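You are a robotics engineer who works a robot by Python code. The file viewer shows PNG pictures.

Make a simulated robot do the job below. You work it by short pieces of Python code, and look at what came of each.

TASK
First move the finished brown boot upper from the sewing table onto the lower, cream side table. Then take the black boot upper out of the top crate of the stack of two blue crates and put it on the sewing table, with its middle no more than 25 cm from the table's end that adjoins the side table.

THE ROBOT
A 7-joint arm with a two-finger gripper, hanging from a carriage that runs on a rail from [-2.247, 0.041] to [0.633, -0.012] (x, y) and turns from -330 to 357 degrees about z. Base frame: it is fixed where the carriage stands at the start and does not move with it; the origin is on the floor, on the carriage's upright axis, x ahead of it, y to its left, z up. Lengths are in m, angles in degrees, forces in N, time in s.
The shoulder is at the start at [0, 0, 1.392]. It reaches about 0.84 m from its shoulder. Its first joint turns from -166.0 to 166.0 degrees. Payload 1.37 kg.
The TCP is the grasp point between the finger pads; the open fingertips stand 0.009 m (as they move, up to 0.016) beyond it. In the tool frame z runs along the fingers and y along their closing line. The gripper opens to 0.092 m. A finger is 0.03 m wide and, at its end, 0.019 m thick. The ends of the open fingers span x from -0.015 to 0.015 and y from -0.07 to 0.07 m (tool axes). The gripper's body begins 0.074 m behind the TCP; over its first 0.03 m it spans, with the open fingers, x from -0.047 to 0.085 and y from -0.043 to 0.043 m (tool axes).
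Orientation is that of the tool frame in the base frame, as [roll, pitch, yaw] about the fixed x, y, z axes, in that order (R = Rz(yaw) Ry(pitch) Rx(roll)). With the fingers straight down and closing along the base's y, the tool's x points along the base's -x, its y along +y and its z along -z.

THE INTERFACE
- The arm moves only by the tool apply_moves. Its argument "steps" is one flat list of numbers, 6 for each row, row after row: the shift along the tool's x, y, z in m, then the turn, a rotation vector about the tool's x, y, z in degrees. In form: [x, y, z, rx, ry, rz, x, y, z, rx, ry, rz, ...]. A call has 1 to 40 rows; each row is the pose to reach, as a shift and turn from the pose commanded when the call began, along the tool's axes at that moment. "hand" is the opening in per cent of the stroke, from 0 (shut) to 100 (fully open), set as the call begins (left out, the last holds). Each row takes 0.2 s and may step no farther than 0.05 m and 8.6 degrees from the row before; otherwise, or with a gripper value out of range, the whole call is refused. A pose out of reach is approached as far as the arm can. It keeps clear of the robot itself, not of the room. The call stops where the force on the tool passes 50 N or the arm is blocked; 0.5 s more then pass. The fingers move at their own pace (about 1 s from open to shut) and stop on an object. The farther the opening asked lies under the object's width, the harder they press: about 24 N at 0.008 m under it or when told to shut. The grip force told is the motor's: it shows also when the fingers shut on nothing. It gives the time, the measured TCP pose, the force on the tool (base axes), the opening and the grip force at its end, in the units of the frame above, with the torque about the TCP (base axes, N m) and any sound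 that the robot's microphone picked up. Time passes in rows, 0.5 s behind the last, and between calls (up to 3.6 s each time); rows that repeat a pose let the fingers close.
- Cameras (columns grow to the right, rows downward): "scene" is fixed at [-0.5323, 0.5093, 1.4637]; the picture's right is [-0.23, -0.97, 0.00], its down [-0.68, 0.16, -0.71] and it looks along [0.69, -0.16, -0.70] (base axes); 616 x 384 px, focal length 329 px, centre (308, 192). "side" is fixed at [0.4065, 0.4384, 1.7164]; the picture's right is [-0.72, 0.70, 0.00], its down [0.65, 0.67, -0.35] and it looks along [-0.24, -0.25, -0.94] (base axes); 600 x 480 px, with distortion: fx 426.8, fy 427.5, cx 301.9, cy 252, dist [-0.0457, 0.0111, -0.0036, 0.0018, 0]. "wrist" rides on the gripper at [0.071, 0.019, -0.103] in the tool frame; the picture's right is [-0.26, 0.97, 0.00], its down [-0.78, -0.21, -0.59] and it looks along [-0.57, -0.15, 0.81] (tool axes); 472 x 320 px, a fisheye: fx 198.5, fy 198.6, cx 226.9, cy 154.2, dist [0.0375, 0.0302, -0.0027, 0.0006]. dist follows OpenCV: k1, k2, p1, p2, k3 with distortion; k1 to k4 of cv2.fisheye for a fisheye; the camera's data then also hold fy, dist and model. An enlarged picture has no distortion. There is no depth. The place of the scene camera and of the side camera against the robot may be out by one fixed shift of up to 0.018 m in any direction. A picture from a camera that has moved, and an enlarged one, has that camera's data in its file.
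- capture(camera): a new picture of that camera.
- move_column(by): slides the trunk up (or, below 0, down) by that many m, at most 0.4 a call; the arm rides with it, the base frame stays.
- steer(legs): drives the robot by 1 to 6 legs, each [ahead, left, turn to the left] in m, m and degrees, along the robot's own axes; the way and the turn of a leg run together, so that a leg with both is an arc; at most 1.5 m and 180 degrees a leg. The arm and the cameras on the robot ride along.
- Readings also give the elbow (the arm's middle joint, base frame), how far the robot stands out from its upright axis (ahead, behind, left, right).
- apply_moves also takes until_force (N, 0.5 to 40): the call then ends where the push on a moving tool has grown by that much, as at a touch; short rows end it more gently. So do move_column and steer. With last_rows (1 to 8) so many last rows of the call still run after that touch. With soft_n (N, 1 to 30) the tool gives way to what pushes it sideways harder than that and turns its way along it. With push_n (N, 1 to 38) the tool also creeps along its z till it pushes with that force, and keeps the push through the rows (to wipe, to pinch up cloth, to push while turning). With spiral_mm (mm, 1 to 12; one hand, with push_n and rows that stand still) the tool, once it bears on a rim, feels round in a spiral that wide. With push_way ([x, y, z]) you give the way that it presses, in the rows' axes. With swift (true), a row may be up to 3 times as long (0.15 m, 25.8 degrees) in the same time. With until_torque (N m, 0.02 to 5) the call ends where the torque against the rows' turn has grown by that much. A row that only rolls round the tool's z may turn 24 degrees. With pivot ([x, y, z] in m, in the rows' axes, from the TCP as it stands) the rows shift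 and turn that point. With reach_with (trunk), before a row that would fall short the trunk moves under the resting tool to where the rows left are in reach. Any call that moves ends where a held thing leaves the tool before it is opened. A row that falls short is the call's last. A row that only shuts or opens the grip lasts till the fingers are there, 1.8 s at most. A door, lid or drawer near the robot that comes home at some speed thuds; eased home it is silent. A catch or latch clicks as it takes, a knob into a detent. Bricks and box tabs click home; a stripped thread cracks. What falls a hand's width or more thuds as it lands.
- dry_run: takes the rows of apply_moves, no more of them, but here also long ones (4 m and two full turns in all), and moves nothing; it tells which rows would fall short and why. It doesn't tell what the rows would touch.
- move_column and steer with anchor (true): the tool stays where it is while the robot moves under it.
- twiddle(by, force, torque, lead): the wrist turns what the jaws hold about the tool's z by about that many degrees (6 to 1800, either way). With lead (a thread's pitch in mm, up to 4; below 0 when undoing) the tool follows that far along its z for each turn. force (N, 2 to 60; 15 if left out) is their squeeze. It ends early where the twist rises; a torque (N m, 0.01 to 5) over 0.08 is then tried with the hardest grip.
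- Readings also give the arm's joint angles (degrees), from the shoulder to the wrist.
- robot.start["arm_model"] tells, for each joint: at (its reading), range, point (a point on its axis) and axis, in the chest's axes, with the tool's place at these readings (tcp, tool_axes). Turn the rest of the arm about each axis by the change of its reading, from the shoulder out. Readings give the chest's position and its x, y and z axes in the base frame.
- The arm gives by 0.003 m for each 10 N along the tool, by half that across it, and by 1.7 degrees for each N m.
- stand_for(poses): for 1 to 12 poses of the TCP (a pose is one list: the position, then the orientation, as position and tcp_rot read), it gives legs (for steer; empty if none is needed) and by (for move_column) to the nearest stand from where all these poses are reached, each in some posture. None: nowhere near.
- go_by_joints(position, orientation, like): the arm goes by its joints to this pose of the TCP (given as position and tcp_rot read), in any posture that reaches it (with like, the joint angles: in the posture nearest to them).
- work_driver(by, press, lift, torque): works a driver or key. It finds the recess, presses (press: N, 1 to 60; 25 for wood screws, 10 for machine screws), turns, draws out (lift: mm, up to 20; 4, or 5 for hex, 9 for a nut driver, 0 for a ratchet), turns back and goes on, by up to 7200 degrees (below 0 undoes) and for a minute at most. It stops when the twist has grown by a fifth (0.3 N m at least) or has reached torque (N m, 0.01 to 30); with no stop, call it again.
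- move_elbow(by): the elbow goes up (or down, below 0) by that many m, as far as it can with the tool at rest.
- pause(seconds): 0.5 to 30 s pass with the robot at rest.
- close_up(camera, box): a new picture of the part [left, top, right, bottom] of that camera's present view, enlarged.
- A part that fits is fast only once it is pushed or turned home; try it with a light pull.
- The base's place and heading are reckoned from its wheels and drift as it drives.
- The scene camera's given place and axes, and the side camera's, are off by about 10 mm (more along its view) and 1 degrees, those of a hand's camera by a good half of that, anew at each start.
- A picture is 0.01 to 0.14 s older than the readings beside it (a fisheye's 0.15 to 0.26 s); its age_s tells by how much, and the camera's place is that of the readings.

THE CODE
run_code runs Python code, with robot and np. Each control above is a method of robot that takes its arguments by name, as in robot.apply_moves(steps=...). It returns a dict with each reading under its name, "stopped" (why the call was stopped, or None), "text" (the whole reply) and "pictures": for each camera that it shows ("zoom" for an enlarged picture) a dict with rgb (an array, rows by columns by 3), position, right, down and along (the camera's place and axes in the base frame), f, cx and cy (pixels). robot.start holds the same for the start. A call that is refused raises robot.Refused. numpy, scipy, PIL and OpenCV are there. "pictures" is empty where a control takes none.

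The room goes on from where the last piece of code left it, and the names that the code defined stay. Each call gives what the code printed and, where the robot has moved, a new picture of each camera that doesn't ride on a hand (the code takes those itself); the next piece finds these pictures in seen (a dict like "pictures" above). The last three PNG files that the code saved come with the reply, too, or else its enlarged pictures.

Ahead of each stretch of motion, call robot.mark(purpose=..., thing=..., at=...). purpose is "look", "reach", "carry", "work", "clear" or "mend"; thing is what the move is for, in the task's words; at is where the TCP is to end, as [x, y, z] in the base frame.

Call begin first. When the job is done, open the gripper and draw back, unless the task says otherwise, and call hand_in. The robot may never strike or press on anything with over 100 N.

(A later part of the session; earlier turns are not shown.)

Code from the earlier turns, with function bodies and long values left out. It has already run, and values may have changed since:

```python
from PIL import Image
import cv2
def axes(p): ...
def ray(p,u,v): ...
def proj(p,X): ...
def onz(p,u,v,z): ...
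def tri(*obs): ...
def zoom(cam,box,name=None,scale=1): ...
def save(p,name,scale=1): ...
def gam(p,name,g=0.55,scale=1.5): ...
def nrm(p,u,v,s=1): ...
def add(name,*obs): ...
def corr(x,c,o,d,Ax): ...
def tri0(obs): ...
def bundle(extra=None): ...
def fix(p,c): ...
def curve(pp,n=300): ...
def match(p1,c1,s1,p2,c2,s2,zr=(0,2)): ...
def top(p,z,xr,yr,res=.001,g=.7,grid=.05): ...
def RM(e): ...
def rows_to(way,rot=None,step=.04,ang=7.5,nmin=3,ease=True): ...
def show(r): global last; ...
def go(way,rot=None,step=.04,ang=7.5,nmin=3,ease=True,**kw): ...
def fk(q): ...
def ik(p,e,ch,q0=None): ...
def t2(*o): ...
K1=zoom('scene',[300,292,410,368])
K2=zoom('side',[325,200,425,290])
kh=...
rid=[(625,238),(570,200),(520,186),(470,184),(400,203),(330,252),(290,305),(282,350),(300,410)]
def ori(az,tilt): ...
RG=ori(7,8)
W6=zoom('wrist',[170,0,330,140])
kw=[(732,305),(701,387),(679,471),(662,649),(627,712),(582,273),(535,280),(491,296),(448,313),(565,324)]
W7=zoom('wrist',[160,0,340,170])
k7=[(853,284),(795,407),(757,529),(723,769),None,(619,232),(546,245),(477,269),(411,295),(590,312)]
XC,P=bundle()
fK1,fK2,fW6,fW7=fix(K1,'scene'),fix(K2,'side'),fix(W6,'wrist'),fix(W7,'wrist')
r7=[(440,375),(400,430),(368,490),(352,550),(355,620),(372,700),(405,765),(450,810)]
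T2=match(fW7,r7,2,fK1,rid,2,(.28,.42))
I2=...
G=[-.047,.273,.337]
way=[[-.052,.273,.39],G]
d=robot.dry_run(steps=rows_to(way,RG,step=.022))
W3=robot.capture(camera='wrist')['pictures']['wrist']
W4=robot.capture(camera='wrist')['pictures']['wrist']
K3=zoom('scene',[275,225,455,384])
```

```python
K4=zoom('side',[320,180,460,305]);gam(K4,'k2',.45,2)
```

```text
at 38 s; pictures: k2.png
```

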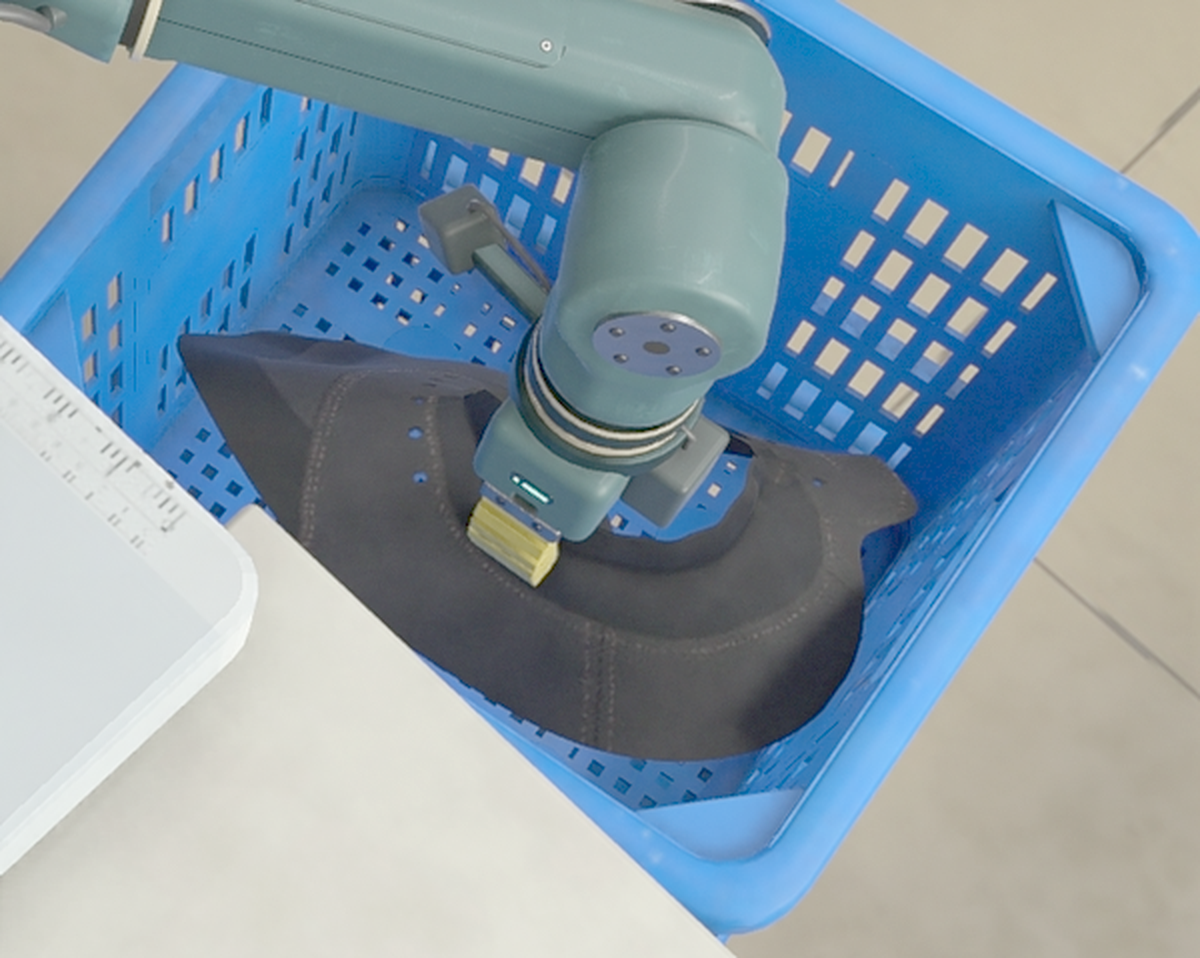

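```python
fK3,fK4=fix(K3,'scene'),fix(K4,'side')
print('tab',t2((fK3,412,603,2),(fK4,916,508,2)))
print('hole',t2((fK3,459,557,2),(fK4,819,483,2)))
print('seam',t2((fK3,392,395,2),(fK4,600,748,2)))
print('notch',t2((fK3,412,560,2),(fK4,862,540,2)))
match(fK4,[(700,760),(790,735),(840,680),(862,610)],2,fK3,[(392,395),(360,420),(345,452),(355,500),(385,550),(410,558)],2,(.35,.55))
match(fK4,[(180,345),(210,410),(260,500)],2,fK3,[(710,315),(735,360),(740,420),(745,500),(720,570)],2,(.3,.55))
```

```text
tab (array([-0.2022,  0.3766,  0.4687]), [0.0008, 0.0008])
hole (array([-0.1832,  0.3415,  0.4687]), [0.0003, 0.0003])
seam (array([-0.0518,  0.3476,  0.4254]), [0.0014, 0.0014])
notch (array([-0.1771,  0.3696,  0.4668]), [0.0005, 0.0005])
(700, 760) [351. 434.] [-0.0743  0.3814  0.4309]
(700, 760) [365. 525.] [-0.1047  0.3778  0.3509]
(862, 610) [357. 424.] [-0.1192  0.3912  0.543 ]
(862, 610) [376. 542.] [-0.1579  0.3878  0.4582]
(180, 345) [721. 329.] [-0.0612  0.1044  0.425 ]
(180, 345) [739. 393.] [-0.084   0.0882  0.3633]
at 38 s; pictures: none, as the robot has not moved
```

```python
robot.mark(purpose='carry',thing='black boot upper',at=[.45,.125,.80])
show(robot.move_column(by=.35))
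K3=zoom('scene',[260,160,460,340]);gam(K3,'c1',.5,2)
K4=zoom('side',[310,130,490,300]);gam(K4,'k2',.45,2)
W4=robot.capture(camera='wrist')['pictures']['wrist'];gam(W4,'w4',.5,2)
```

```text
t: 42.6
position: [-0.0856, 0.2704, 0.8268]
tcp_rot: [-176.9, -0.2, -83.3]
wrist_force: [0.0, -0.9, -1.7]
moment: [0.04, -0.04, 0.03]
width: 0.0002
grip_force: 17.4
joint angles: [-122.0, -28.9, 43.2, 67.8, -2.7, -83.6, 25.6]
elbow: [0.0016, -0.0016, 1.1196]
trunk travel left (down, up): [-0.441, 0.219]
robot x, y, heading: [-0.0015, -0.001, 0.0]
stands out: [0.33, 0.195, 0.319, 0.146]
chest position: [-0.0002, 0.0001, 1.4012]
chest axes: [[1.0, 0.0, 0.0], [0.0, 1.0, 0.0], [0.0, 0.0, 1.0]] 
stopped: None
at 44 s; pictures: scene, side, c1.png, k2.png, w4.png
```

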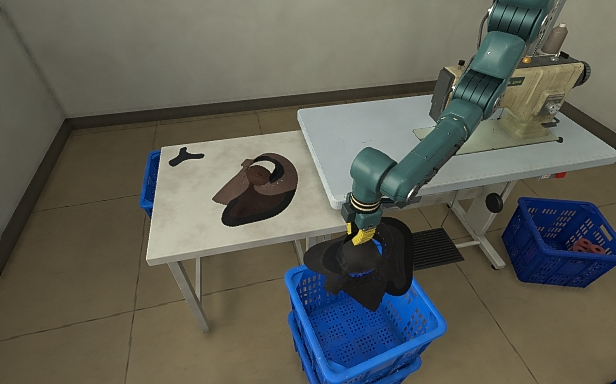

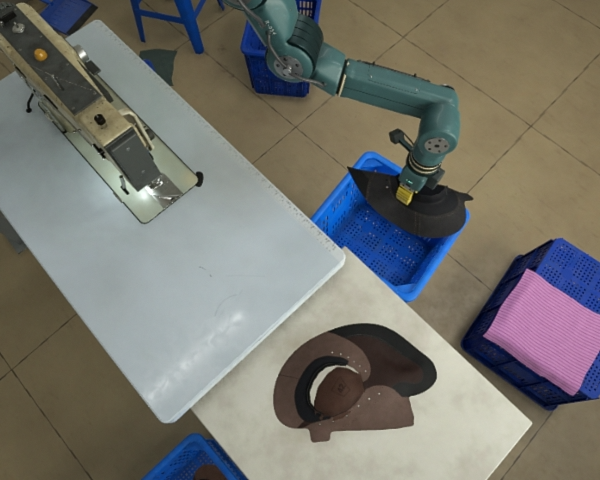

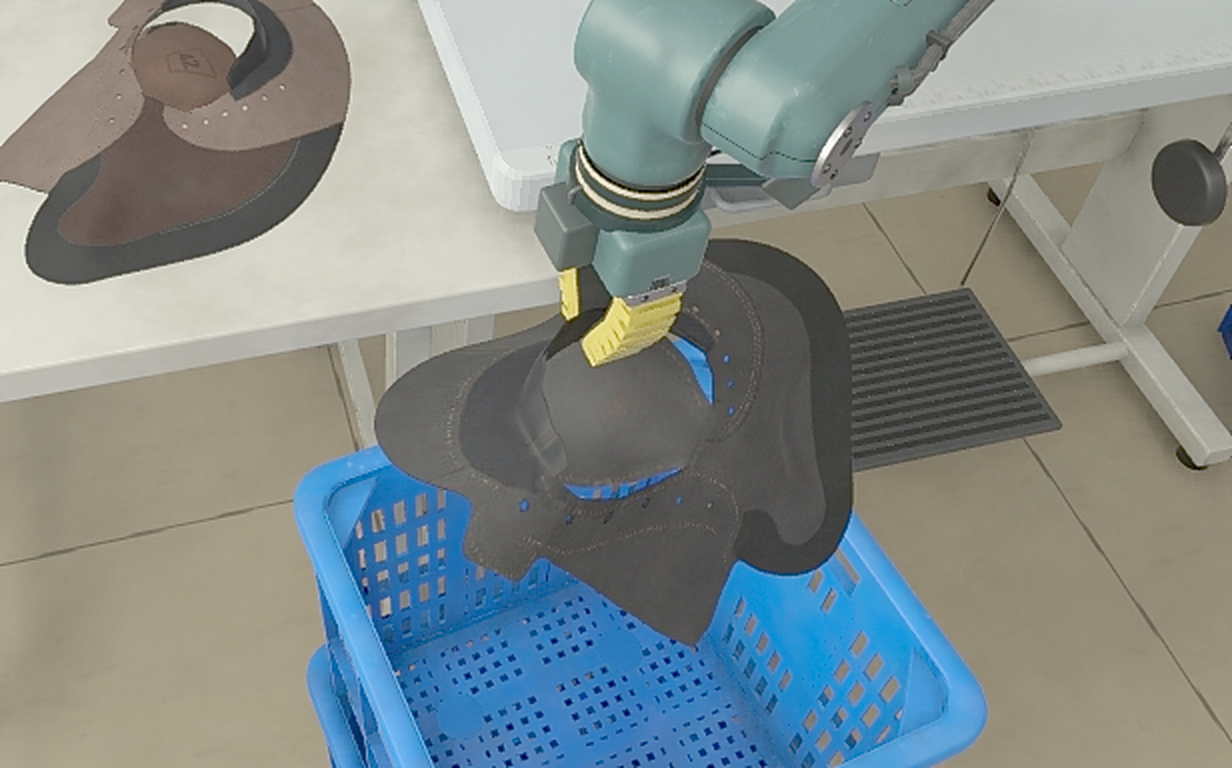

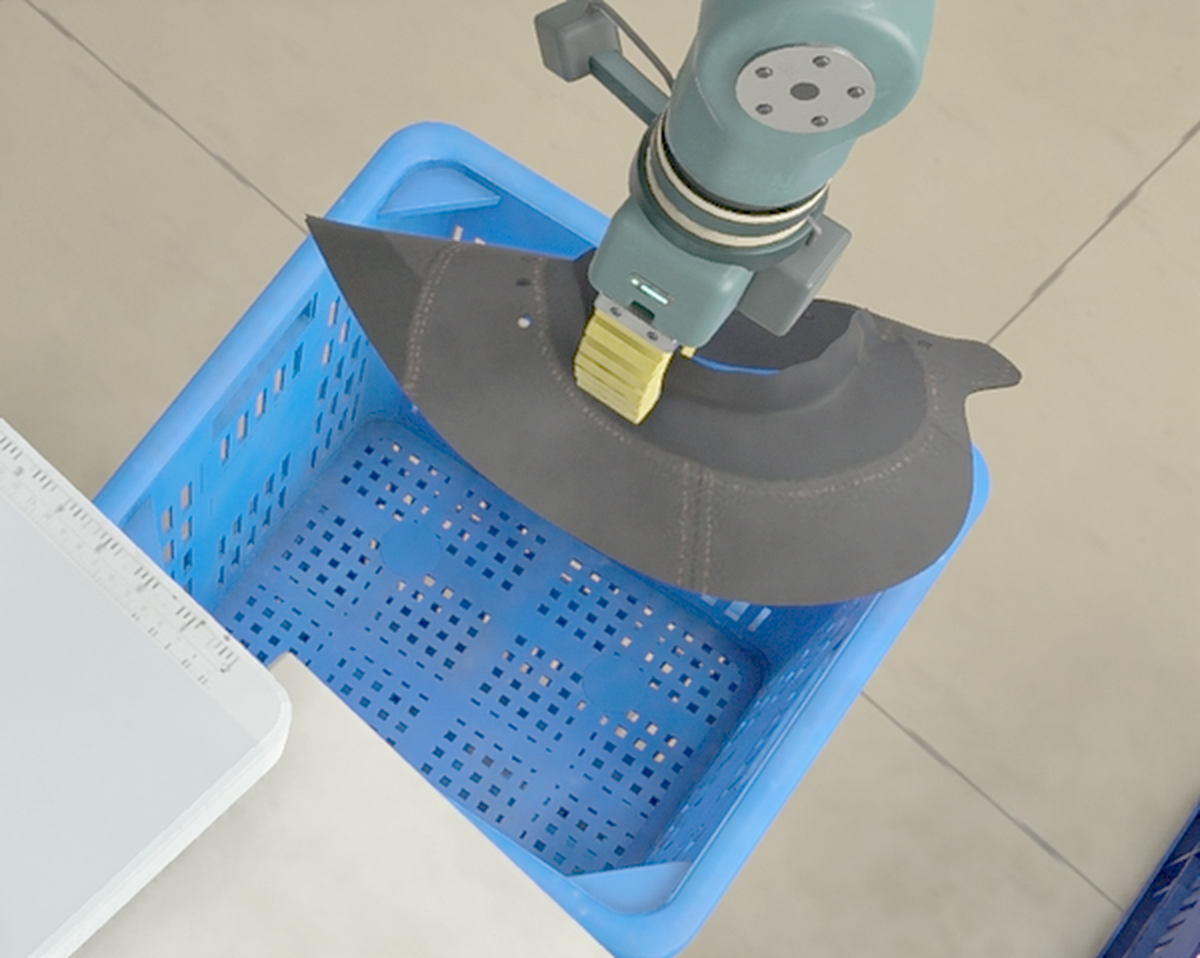

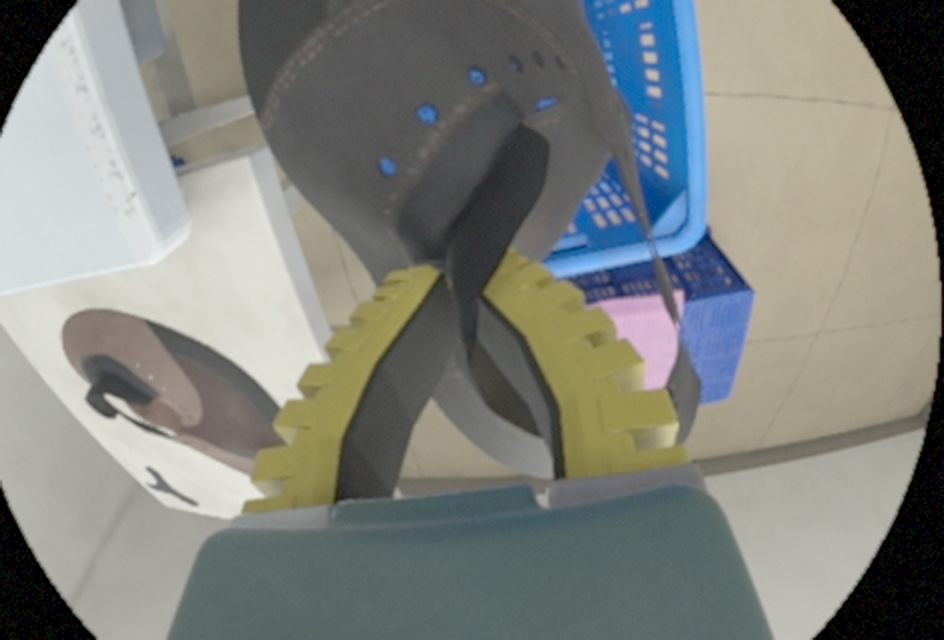

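```python
way=[[-.085,.33,1.01],[.12,.39,1.03],[.33,.20,1.03],[.35,.105,.985]]
d=robot.dry_run(steps=rows_to(way,ori(7,3),step=.035));print(d['text'])
if 'every row' in d['text']:
    robot.mark(purpose='carry',thing='black boot upper',at=[.44,.12,.798])
    r=go(way,ori(7,3),step=.035)
A3=zoom('scene',[290,70,470,200]);gam(A3,'a3',0.5,2)
B3=zoom('side',[110,150,340,380]);gam(B3,'b3',0.5,1.5)
```

```text
every row is in reach
t: 52.7
position: [0.3524, 0.1061, 0.9844]
tcp_rot: [-177.0, 0.0, -83.3]
wrist_force: [0.5, 0.7, -0.9]
moment: [-0.01, -0.03, 0.04]
width: 0.0002
grip_force: 17.8
joint angles: [-26.7, -21.1, 56.8, 72.3, -1.1, -105.2, -70.4]
elbow: [0.0569, 0.0287, 1.1486]
joints allow a turn about the tool's z of: [240.0, -100.0]
trunk travel left (down, up): [-0.441, 0.219]
robot x, y, heading: [-0.0015, -0.001, 0.0]
stands out: [0.391, 0.133, 0.204, 0.099]
chest position: [-0.0002, 0.0002, 1.4013]
chest axes: [[1.0, 0.0, 0.0], [0.0, 1.0, 0.0001], [0.0, -0.0001, 1.0]] 
stopped: None
at 53 s; pictures: scene, side, a3.png, b3.png
```

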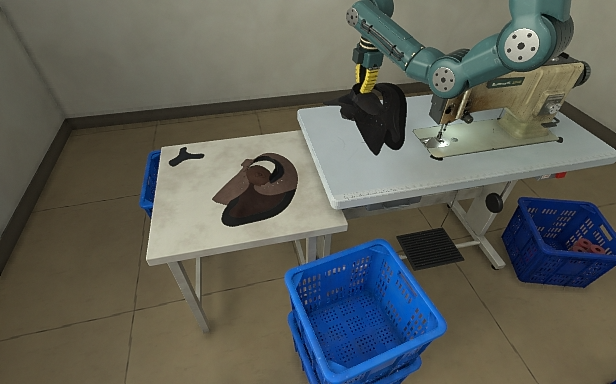

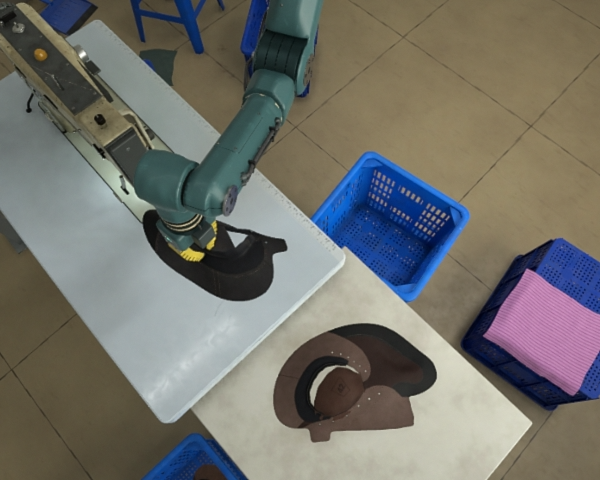

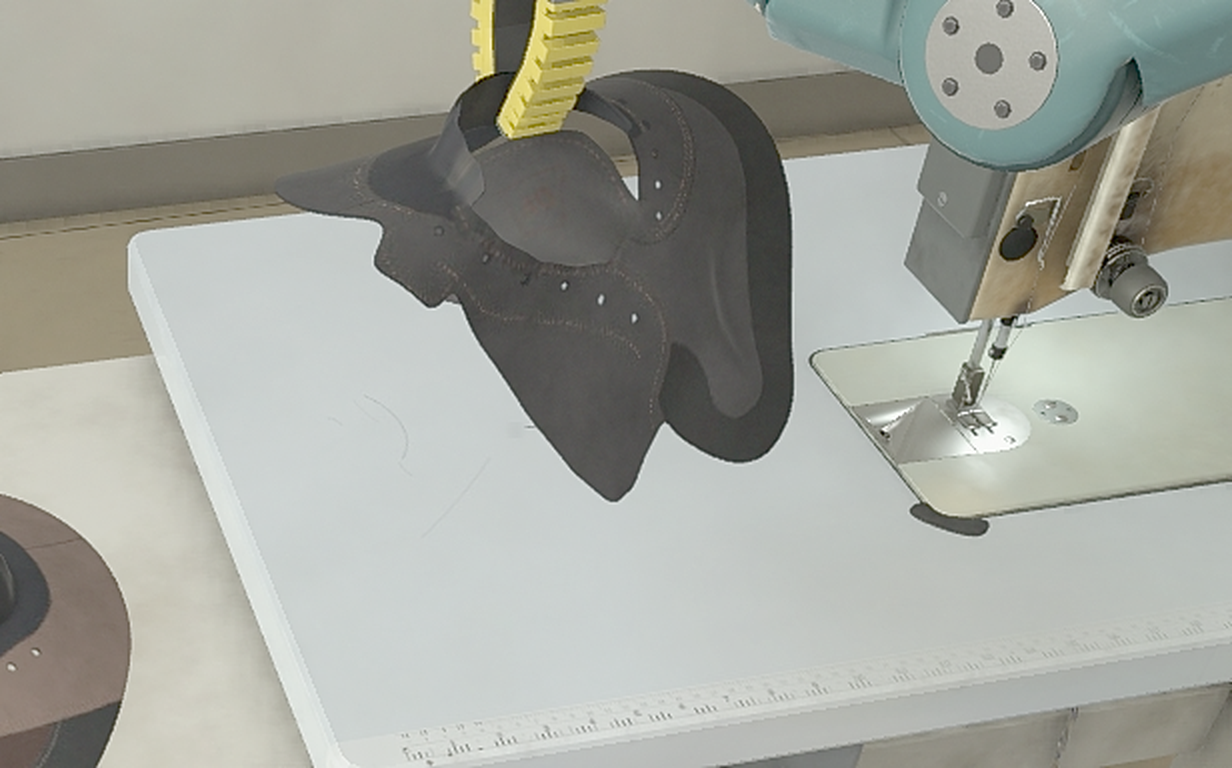

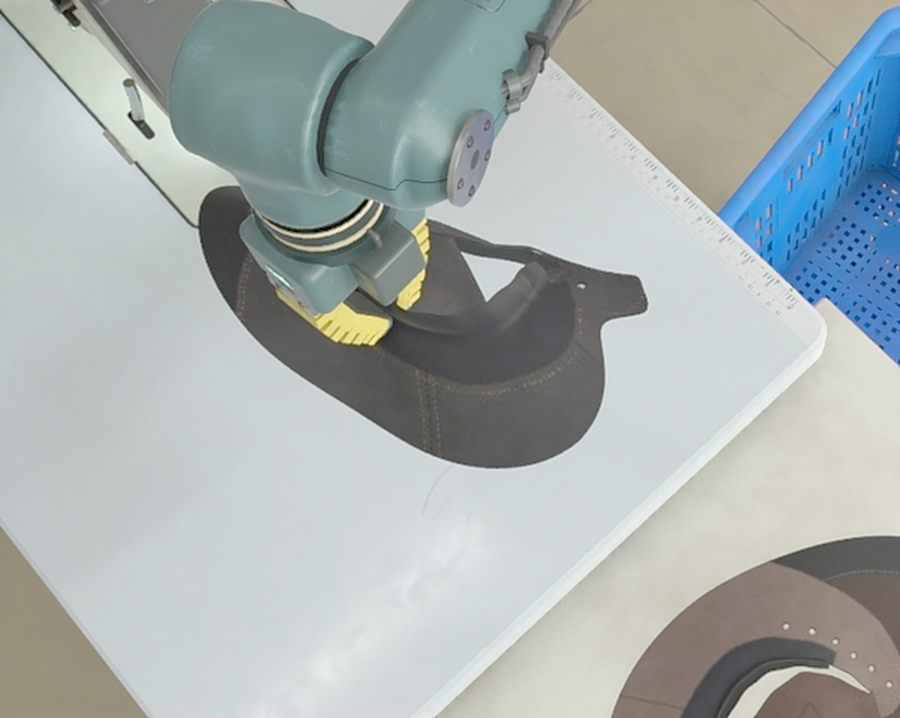

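```python
fA3=fix(A3,'scene')
for z in (.762,.78,.8):print(onz(fA3,370,231,z),onz(fA3,307,250,z))
way=[[.356,.107,.945],[.445,.122,.885],[.468,.125,.80]]
d=robot.dry_run(steps=rows_to(way,ori(7,7),step=.02));print(d['text'])
if 'every row' in d['text']:
    robot.mark(purpose='carry',thing='black boot upper',at=way[-1])
    r=go(way,ori(7,7),step=.02)
A3=zoom('scene',[290,85,470,215]);gam(A3,'a3',0.5,2)
B3=zoom('side',[100,170,330,400]);gam(B3,'b3',0.5,1.5)
```

```text
[ 0.291 -0.043  0.762] [0.2746 0.0457 0.762 ]
[ 0.2699 -0.0287  0.78  ] [0.254  0.0577 0.78  ]
[ 0.2465 -0.0128  0.8   ] [0.231  0.0711 0.8   ]
every row is in reach
t: 60.0
position: [0.4634, 0.1235, 0.8002]
tcp_rot: [-173.3, 0.0, -82.6]
wrist_force: [-0.1, 0.6, -1.8]
moment: [0.01, -0.03, -0.02]
width: 0.0002
grip_force: 16.9
joint angles: [-23.1, 24.3, 18.9, 23.2, -2.1, -60.0, -73.3]
elbow: [0.1815, 0.0767, 1.1682]
joints allow a turn about the tool's z of: [240.0, -90.0]
trunk travel left (down, up): [-0.441, 0.219]
robot x, y, heading: [-0.0015, -0.001, 0.0]
stands out: [0.499, 0.094, 0.224, 0.094]
chest position: [-0.0002, 0.0014, 1.3999]
chest axes: [[1.0, 0.0, -0.0001], [0.0, 1.0, 0.0], [0.0001, 0.0, 1.0]] 
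stopped: None
at 60 s; pictures: scene, side, a3.png, b3.png
```

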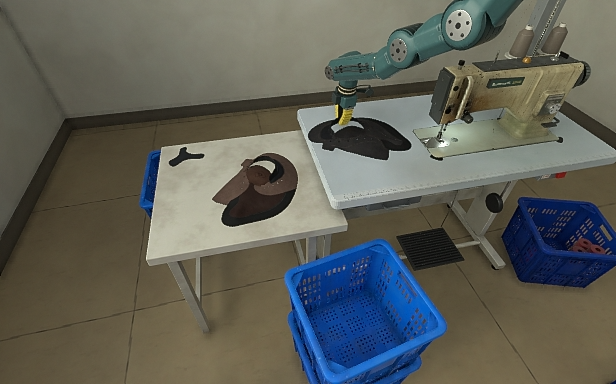

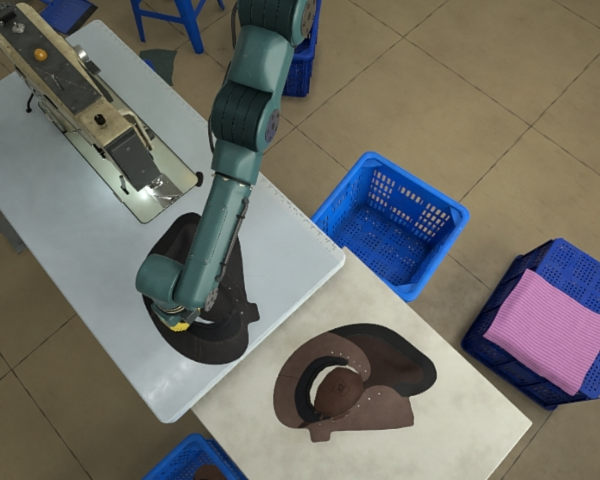

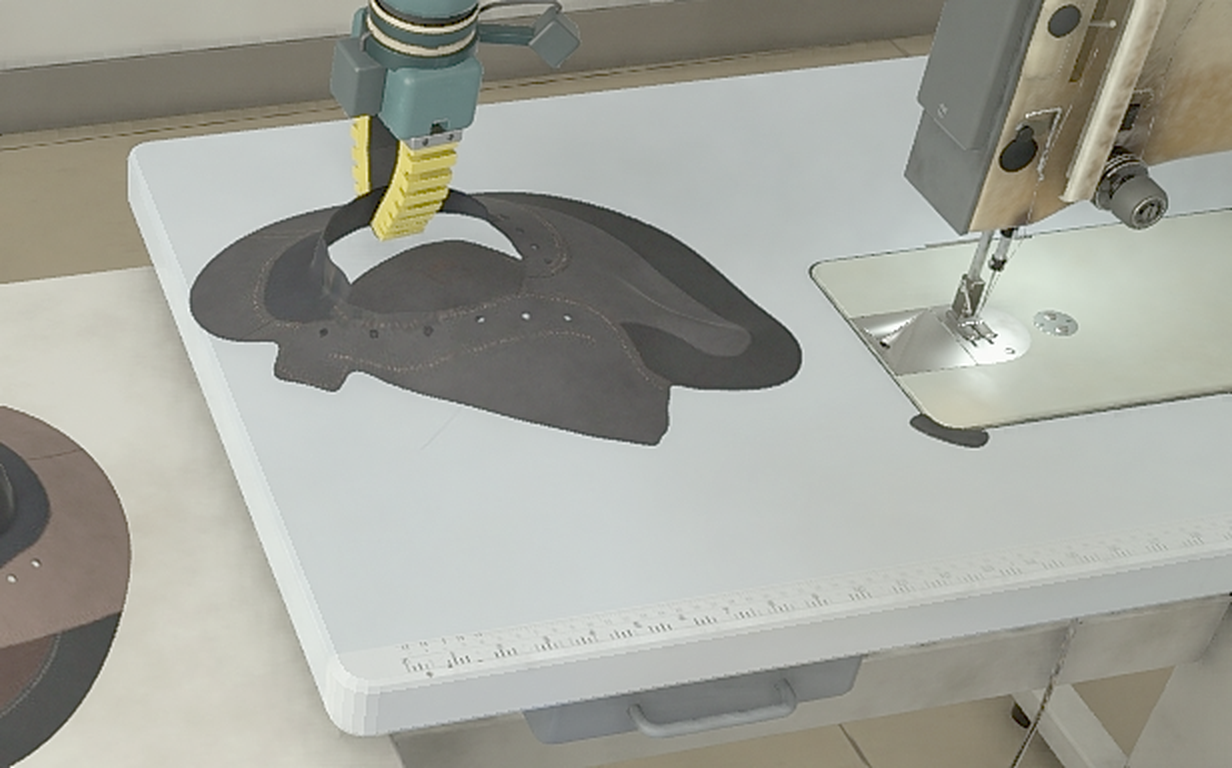

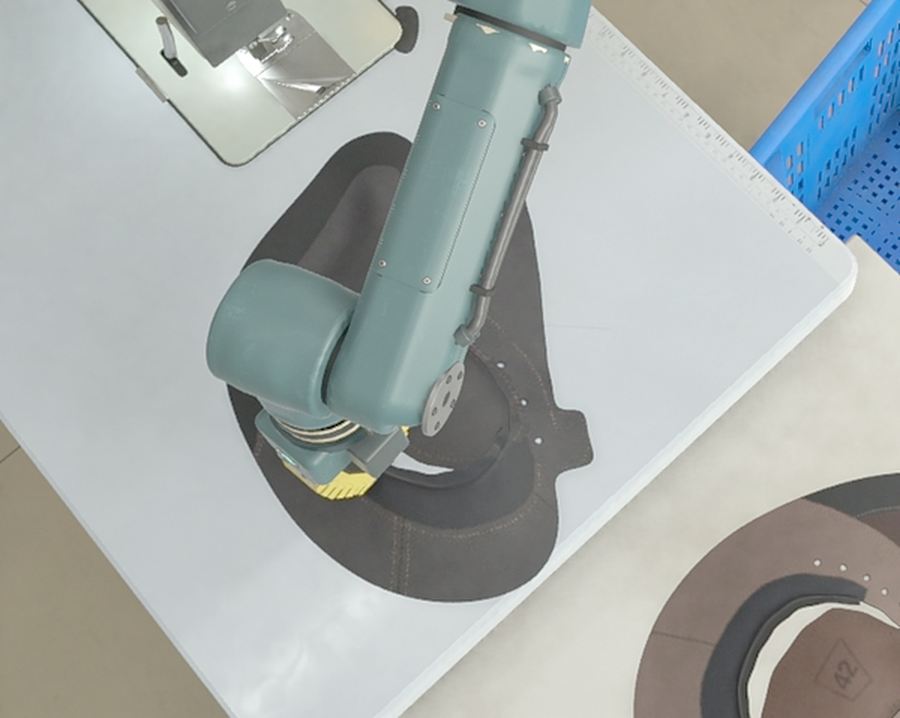

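```python
robot.mark(purpose='clear',thing='black boot upper',at=[.30,.23,.99])
show(robot.apply_moves(steps=[0]*18+rows_to([[.456,.123,.865]],step=.025),hand=55))
go([[.445,.125,.95],[.30,.23,.99]],ori(7,0),step=.045,hand=100)
A3=zoom('scene',[140,85,470,260]);gam(A3,'a3',0.6,2)
B3=zoom('side',[90,170,470,480]);gam(B3,'b3',0.6,1.5)
fB3=fix(B3,'side')
Image.fromarray(top(fB3,.765,(0.05,.7),(-.25,.7),grid=.1)).save('t1.png')
for nm,p in (('side',fB3),('scene',fix(A3,'scene'))):
    xs=np.arange(.2,.6,.002);ys=np.arange(-.11,.27,.002);X,Y=np.meshgrid(xs,ys,indexing='ij')
    uv=proj(p,np.stack([X,Y,X*0+.765],-1).reshape(-1,3)).reshape(X.shape+(2,)).astype(np.float32)
    m=cv2.remap(p['rgb'],uv[...,0],uv[...,1],cv2.INTER_LINEAR).max(-1)<70
    print(nm,'centroid',X[m].mean(),Y[m].mean(),'y range',Y[m].min(),Y[m].max(),'x range',X[m].min(),X[m].max())
```

```text
t: 62.2
position: [0.4582, 0.1241, 0.8661]
tcp_rot: [-173.1, 0.0, -82.7]
wrist_force: [-0.5, -0.2, -0.3]
moment: [-0.02, -0.02, -0.05]
width: 0.0516
grip_force: 2.3
joint angles: [-23.3, 9.0, 36.9, 35.9, -1.9, -75.1, -73.7]
elbow: [0.1486, 0.0604, 1.1579]
joints allow a turn about the tool's z of: [240.0, -90.0]
trunk travel left (down, up): [-0.441, 0.219]
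robot x, y, heading: [-0.0015, -0.001, 0.0]
stands out: [0.505, 0.094, 0.221, 0.094]
chest position: [-0.0002, 0.0014, 1.3999]
chest axes: [[1.0, 0.0, -0.0001], [0.0, 1.0, 0.0001], [0.0001, -0.0001, 1.0]] 
stopped: None
t: 64.3
position: [0.3002, 0.2318, 0.9893]
tcp_rot: [-179.7, -0.1, -82.6]
wrist_force: [-0.3, -0.2, -0.7]
moment: [0.01, -0.01, -0.01]
width: 0.0916
grip_force: 0.1
joint angles: [-47.0, -18.8, 62.8, 62.0, -0.2, -105.9, -50.4]
elbow: [0.0585, 0.0598, 1.1636]
joints allow a turn about the tool's z of: [220.0, -120.0]
trunk travel left (down, up): [-0.441, 0.219]
robot x, y, heading: [-0.0015, -0.001, 0.0]
stands out: [0.372, 0.117, 0.321, 0.12]
chest position: [-0.0001, 0.0014, 1.3999]
chest axes: [[1.0, 0.0, 0.0], [0.0, 1.0, 0.0], [0.0, 0.0, 1.0]] 
stopped: None
side centroid 0.39159804564142314 0.0766538759458978 y range -0.11 0.26000000000000034 x range 0.2 0.5980000000000003
scene centroid 0.3883462195507753 0.07541170515659619 y range -0.09199999999999998 0.26200000000000034 x range 0.24000000000000005 0.5900000000000003
at 64 s; pictures: scene, side, a3.png, b3.png, t1.png
```

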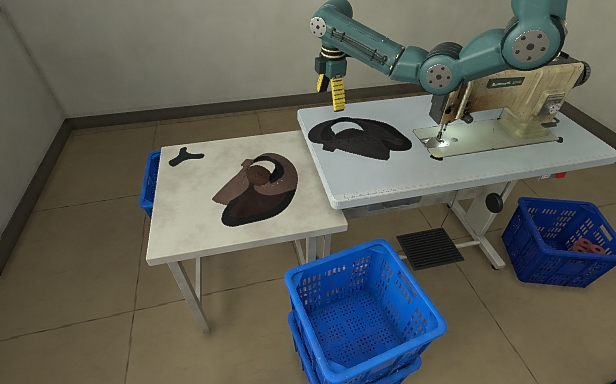

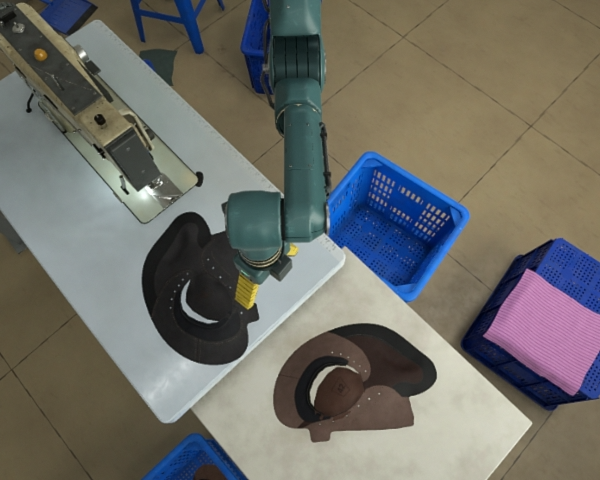

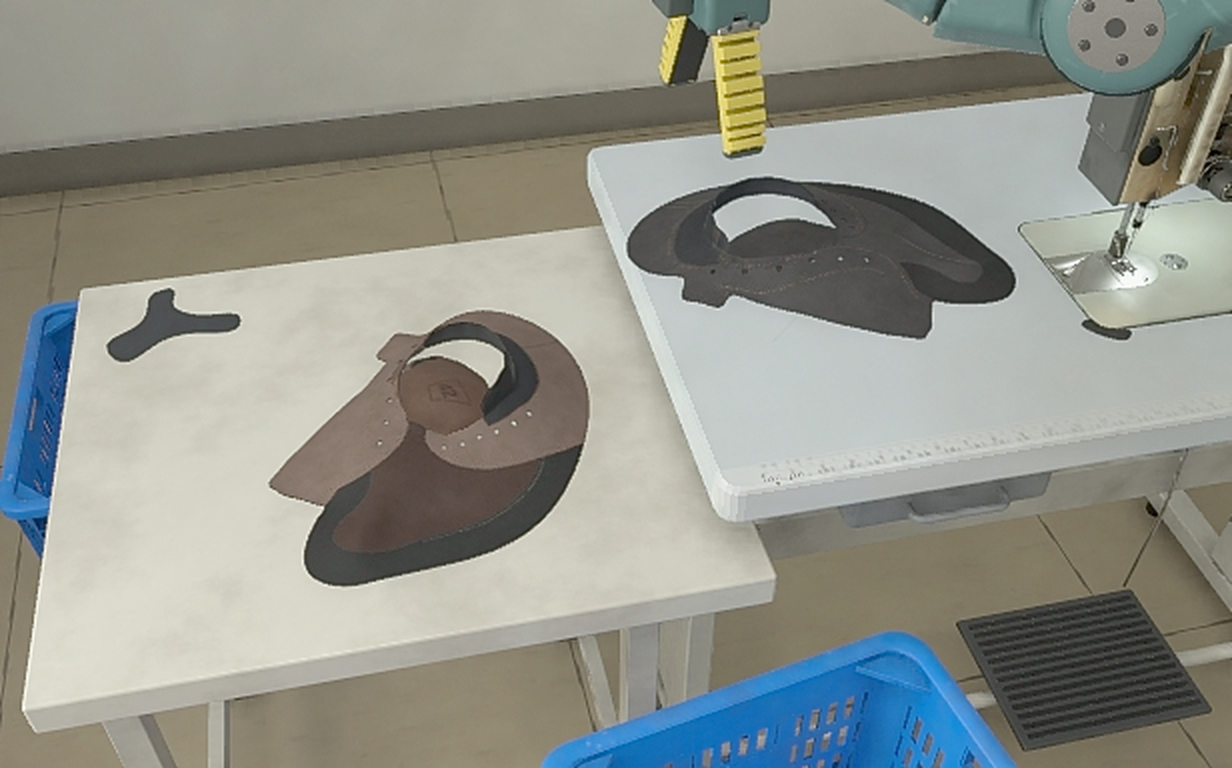

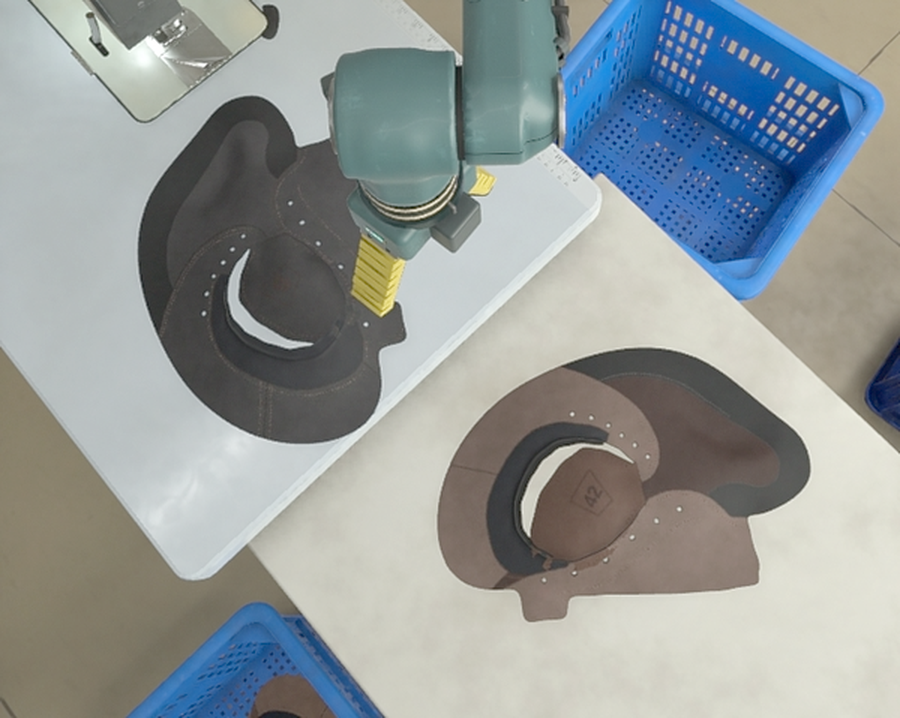

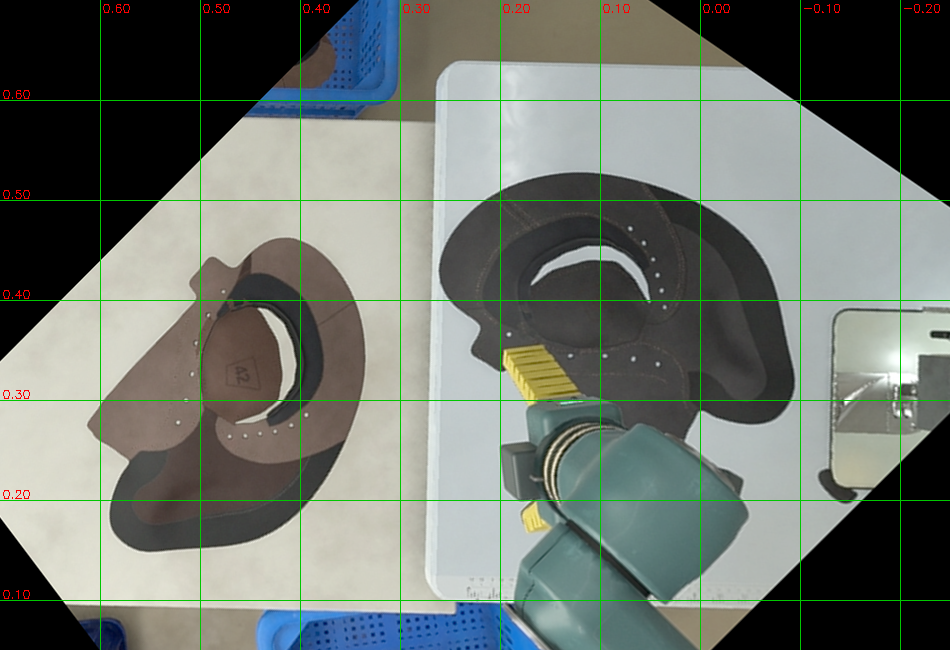

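Request:
hand_in()

```text
Handed in.
```

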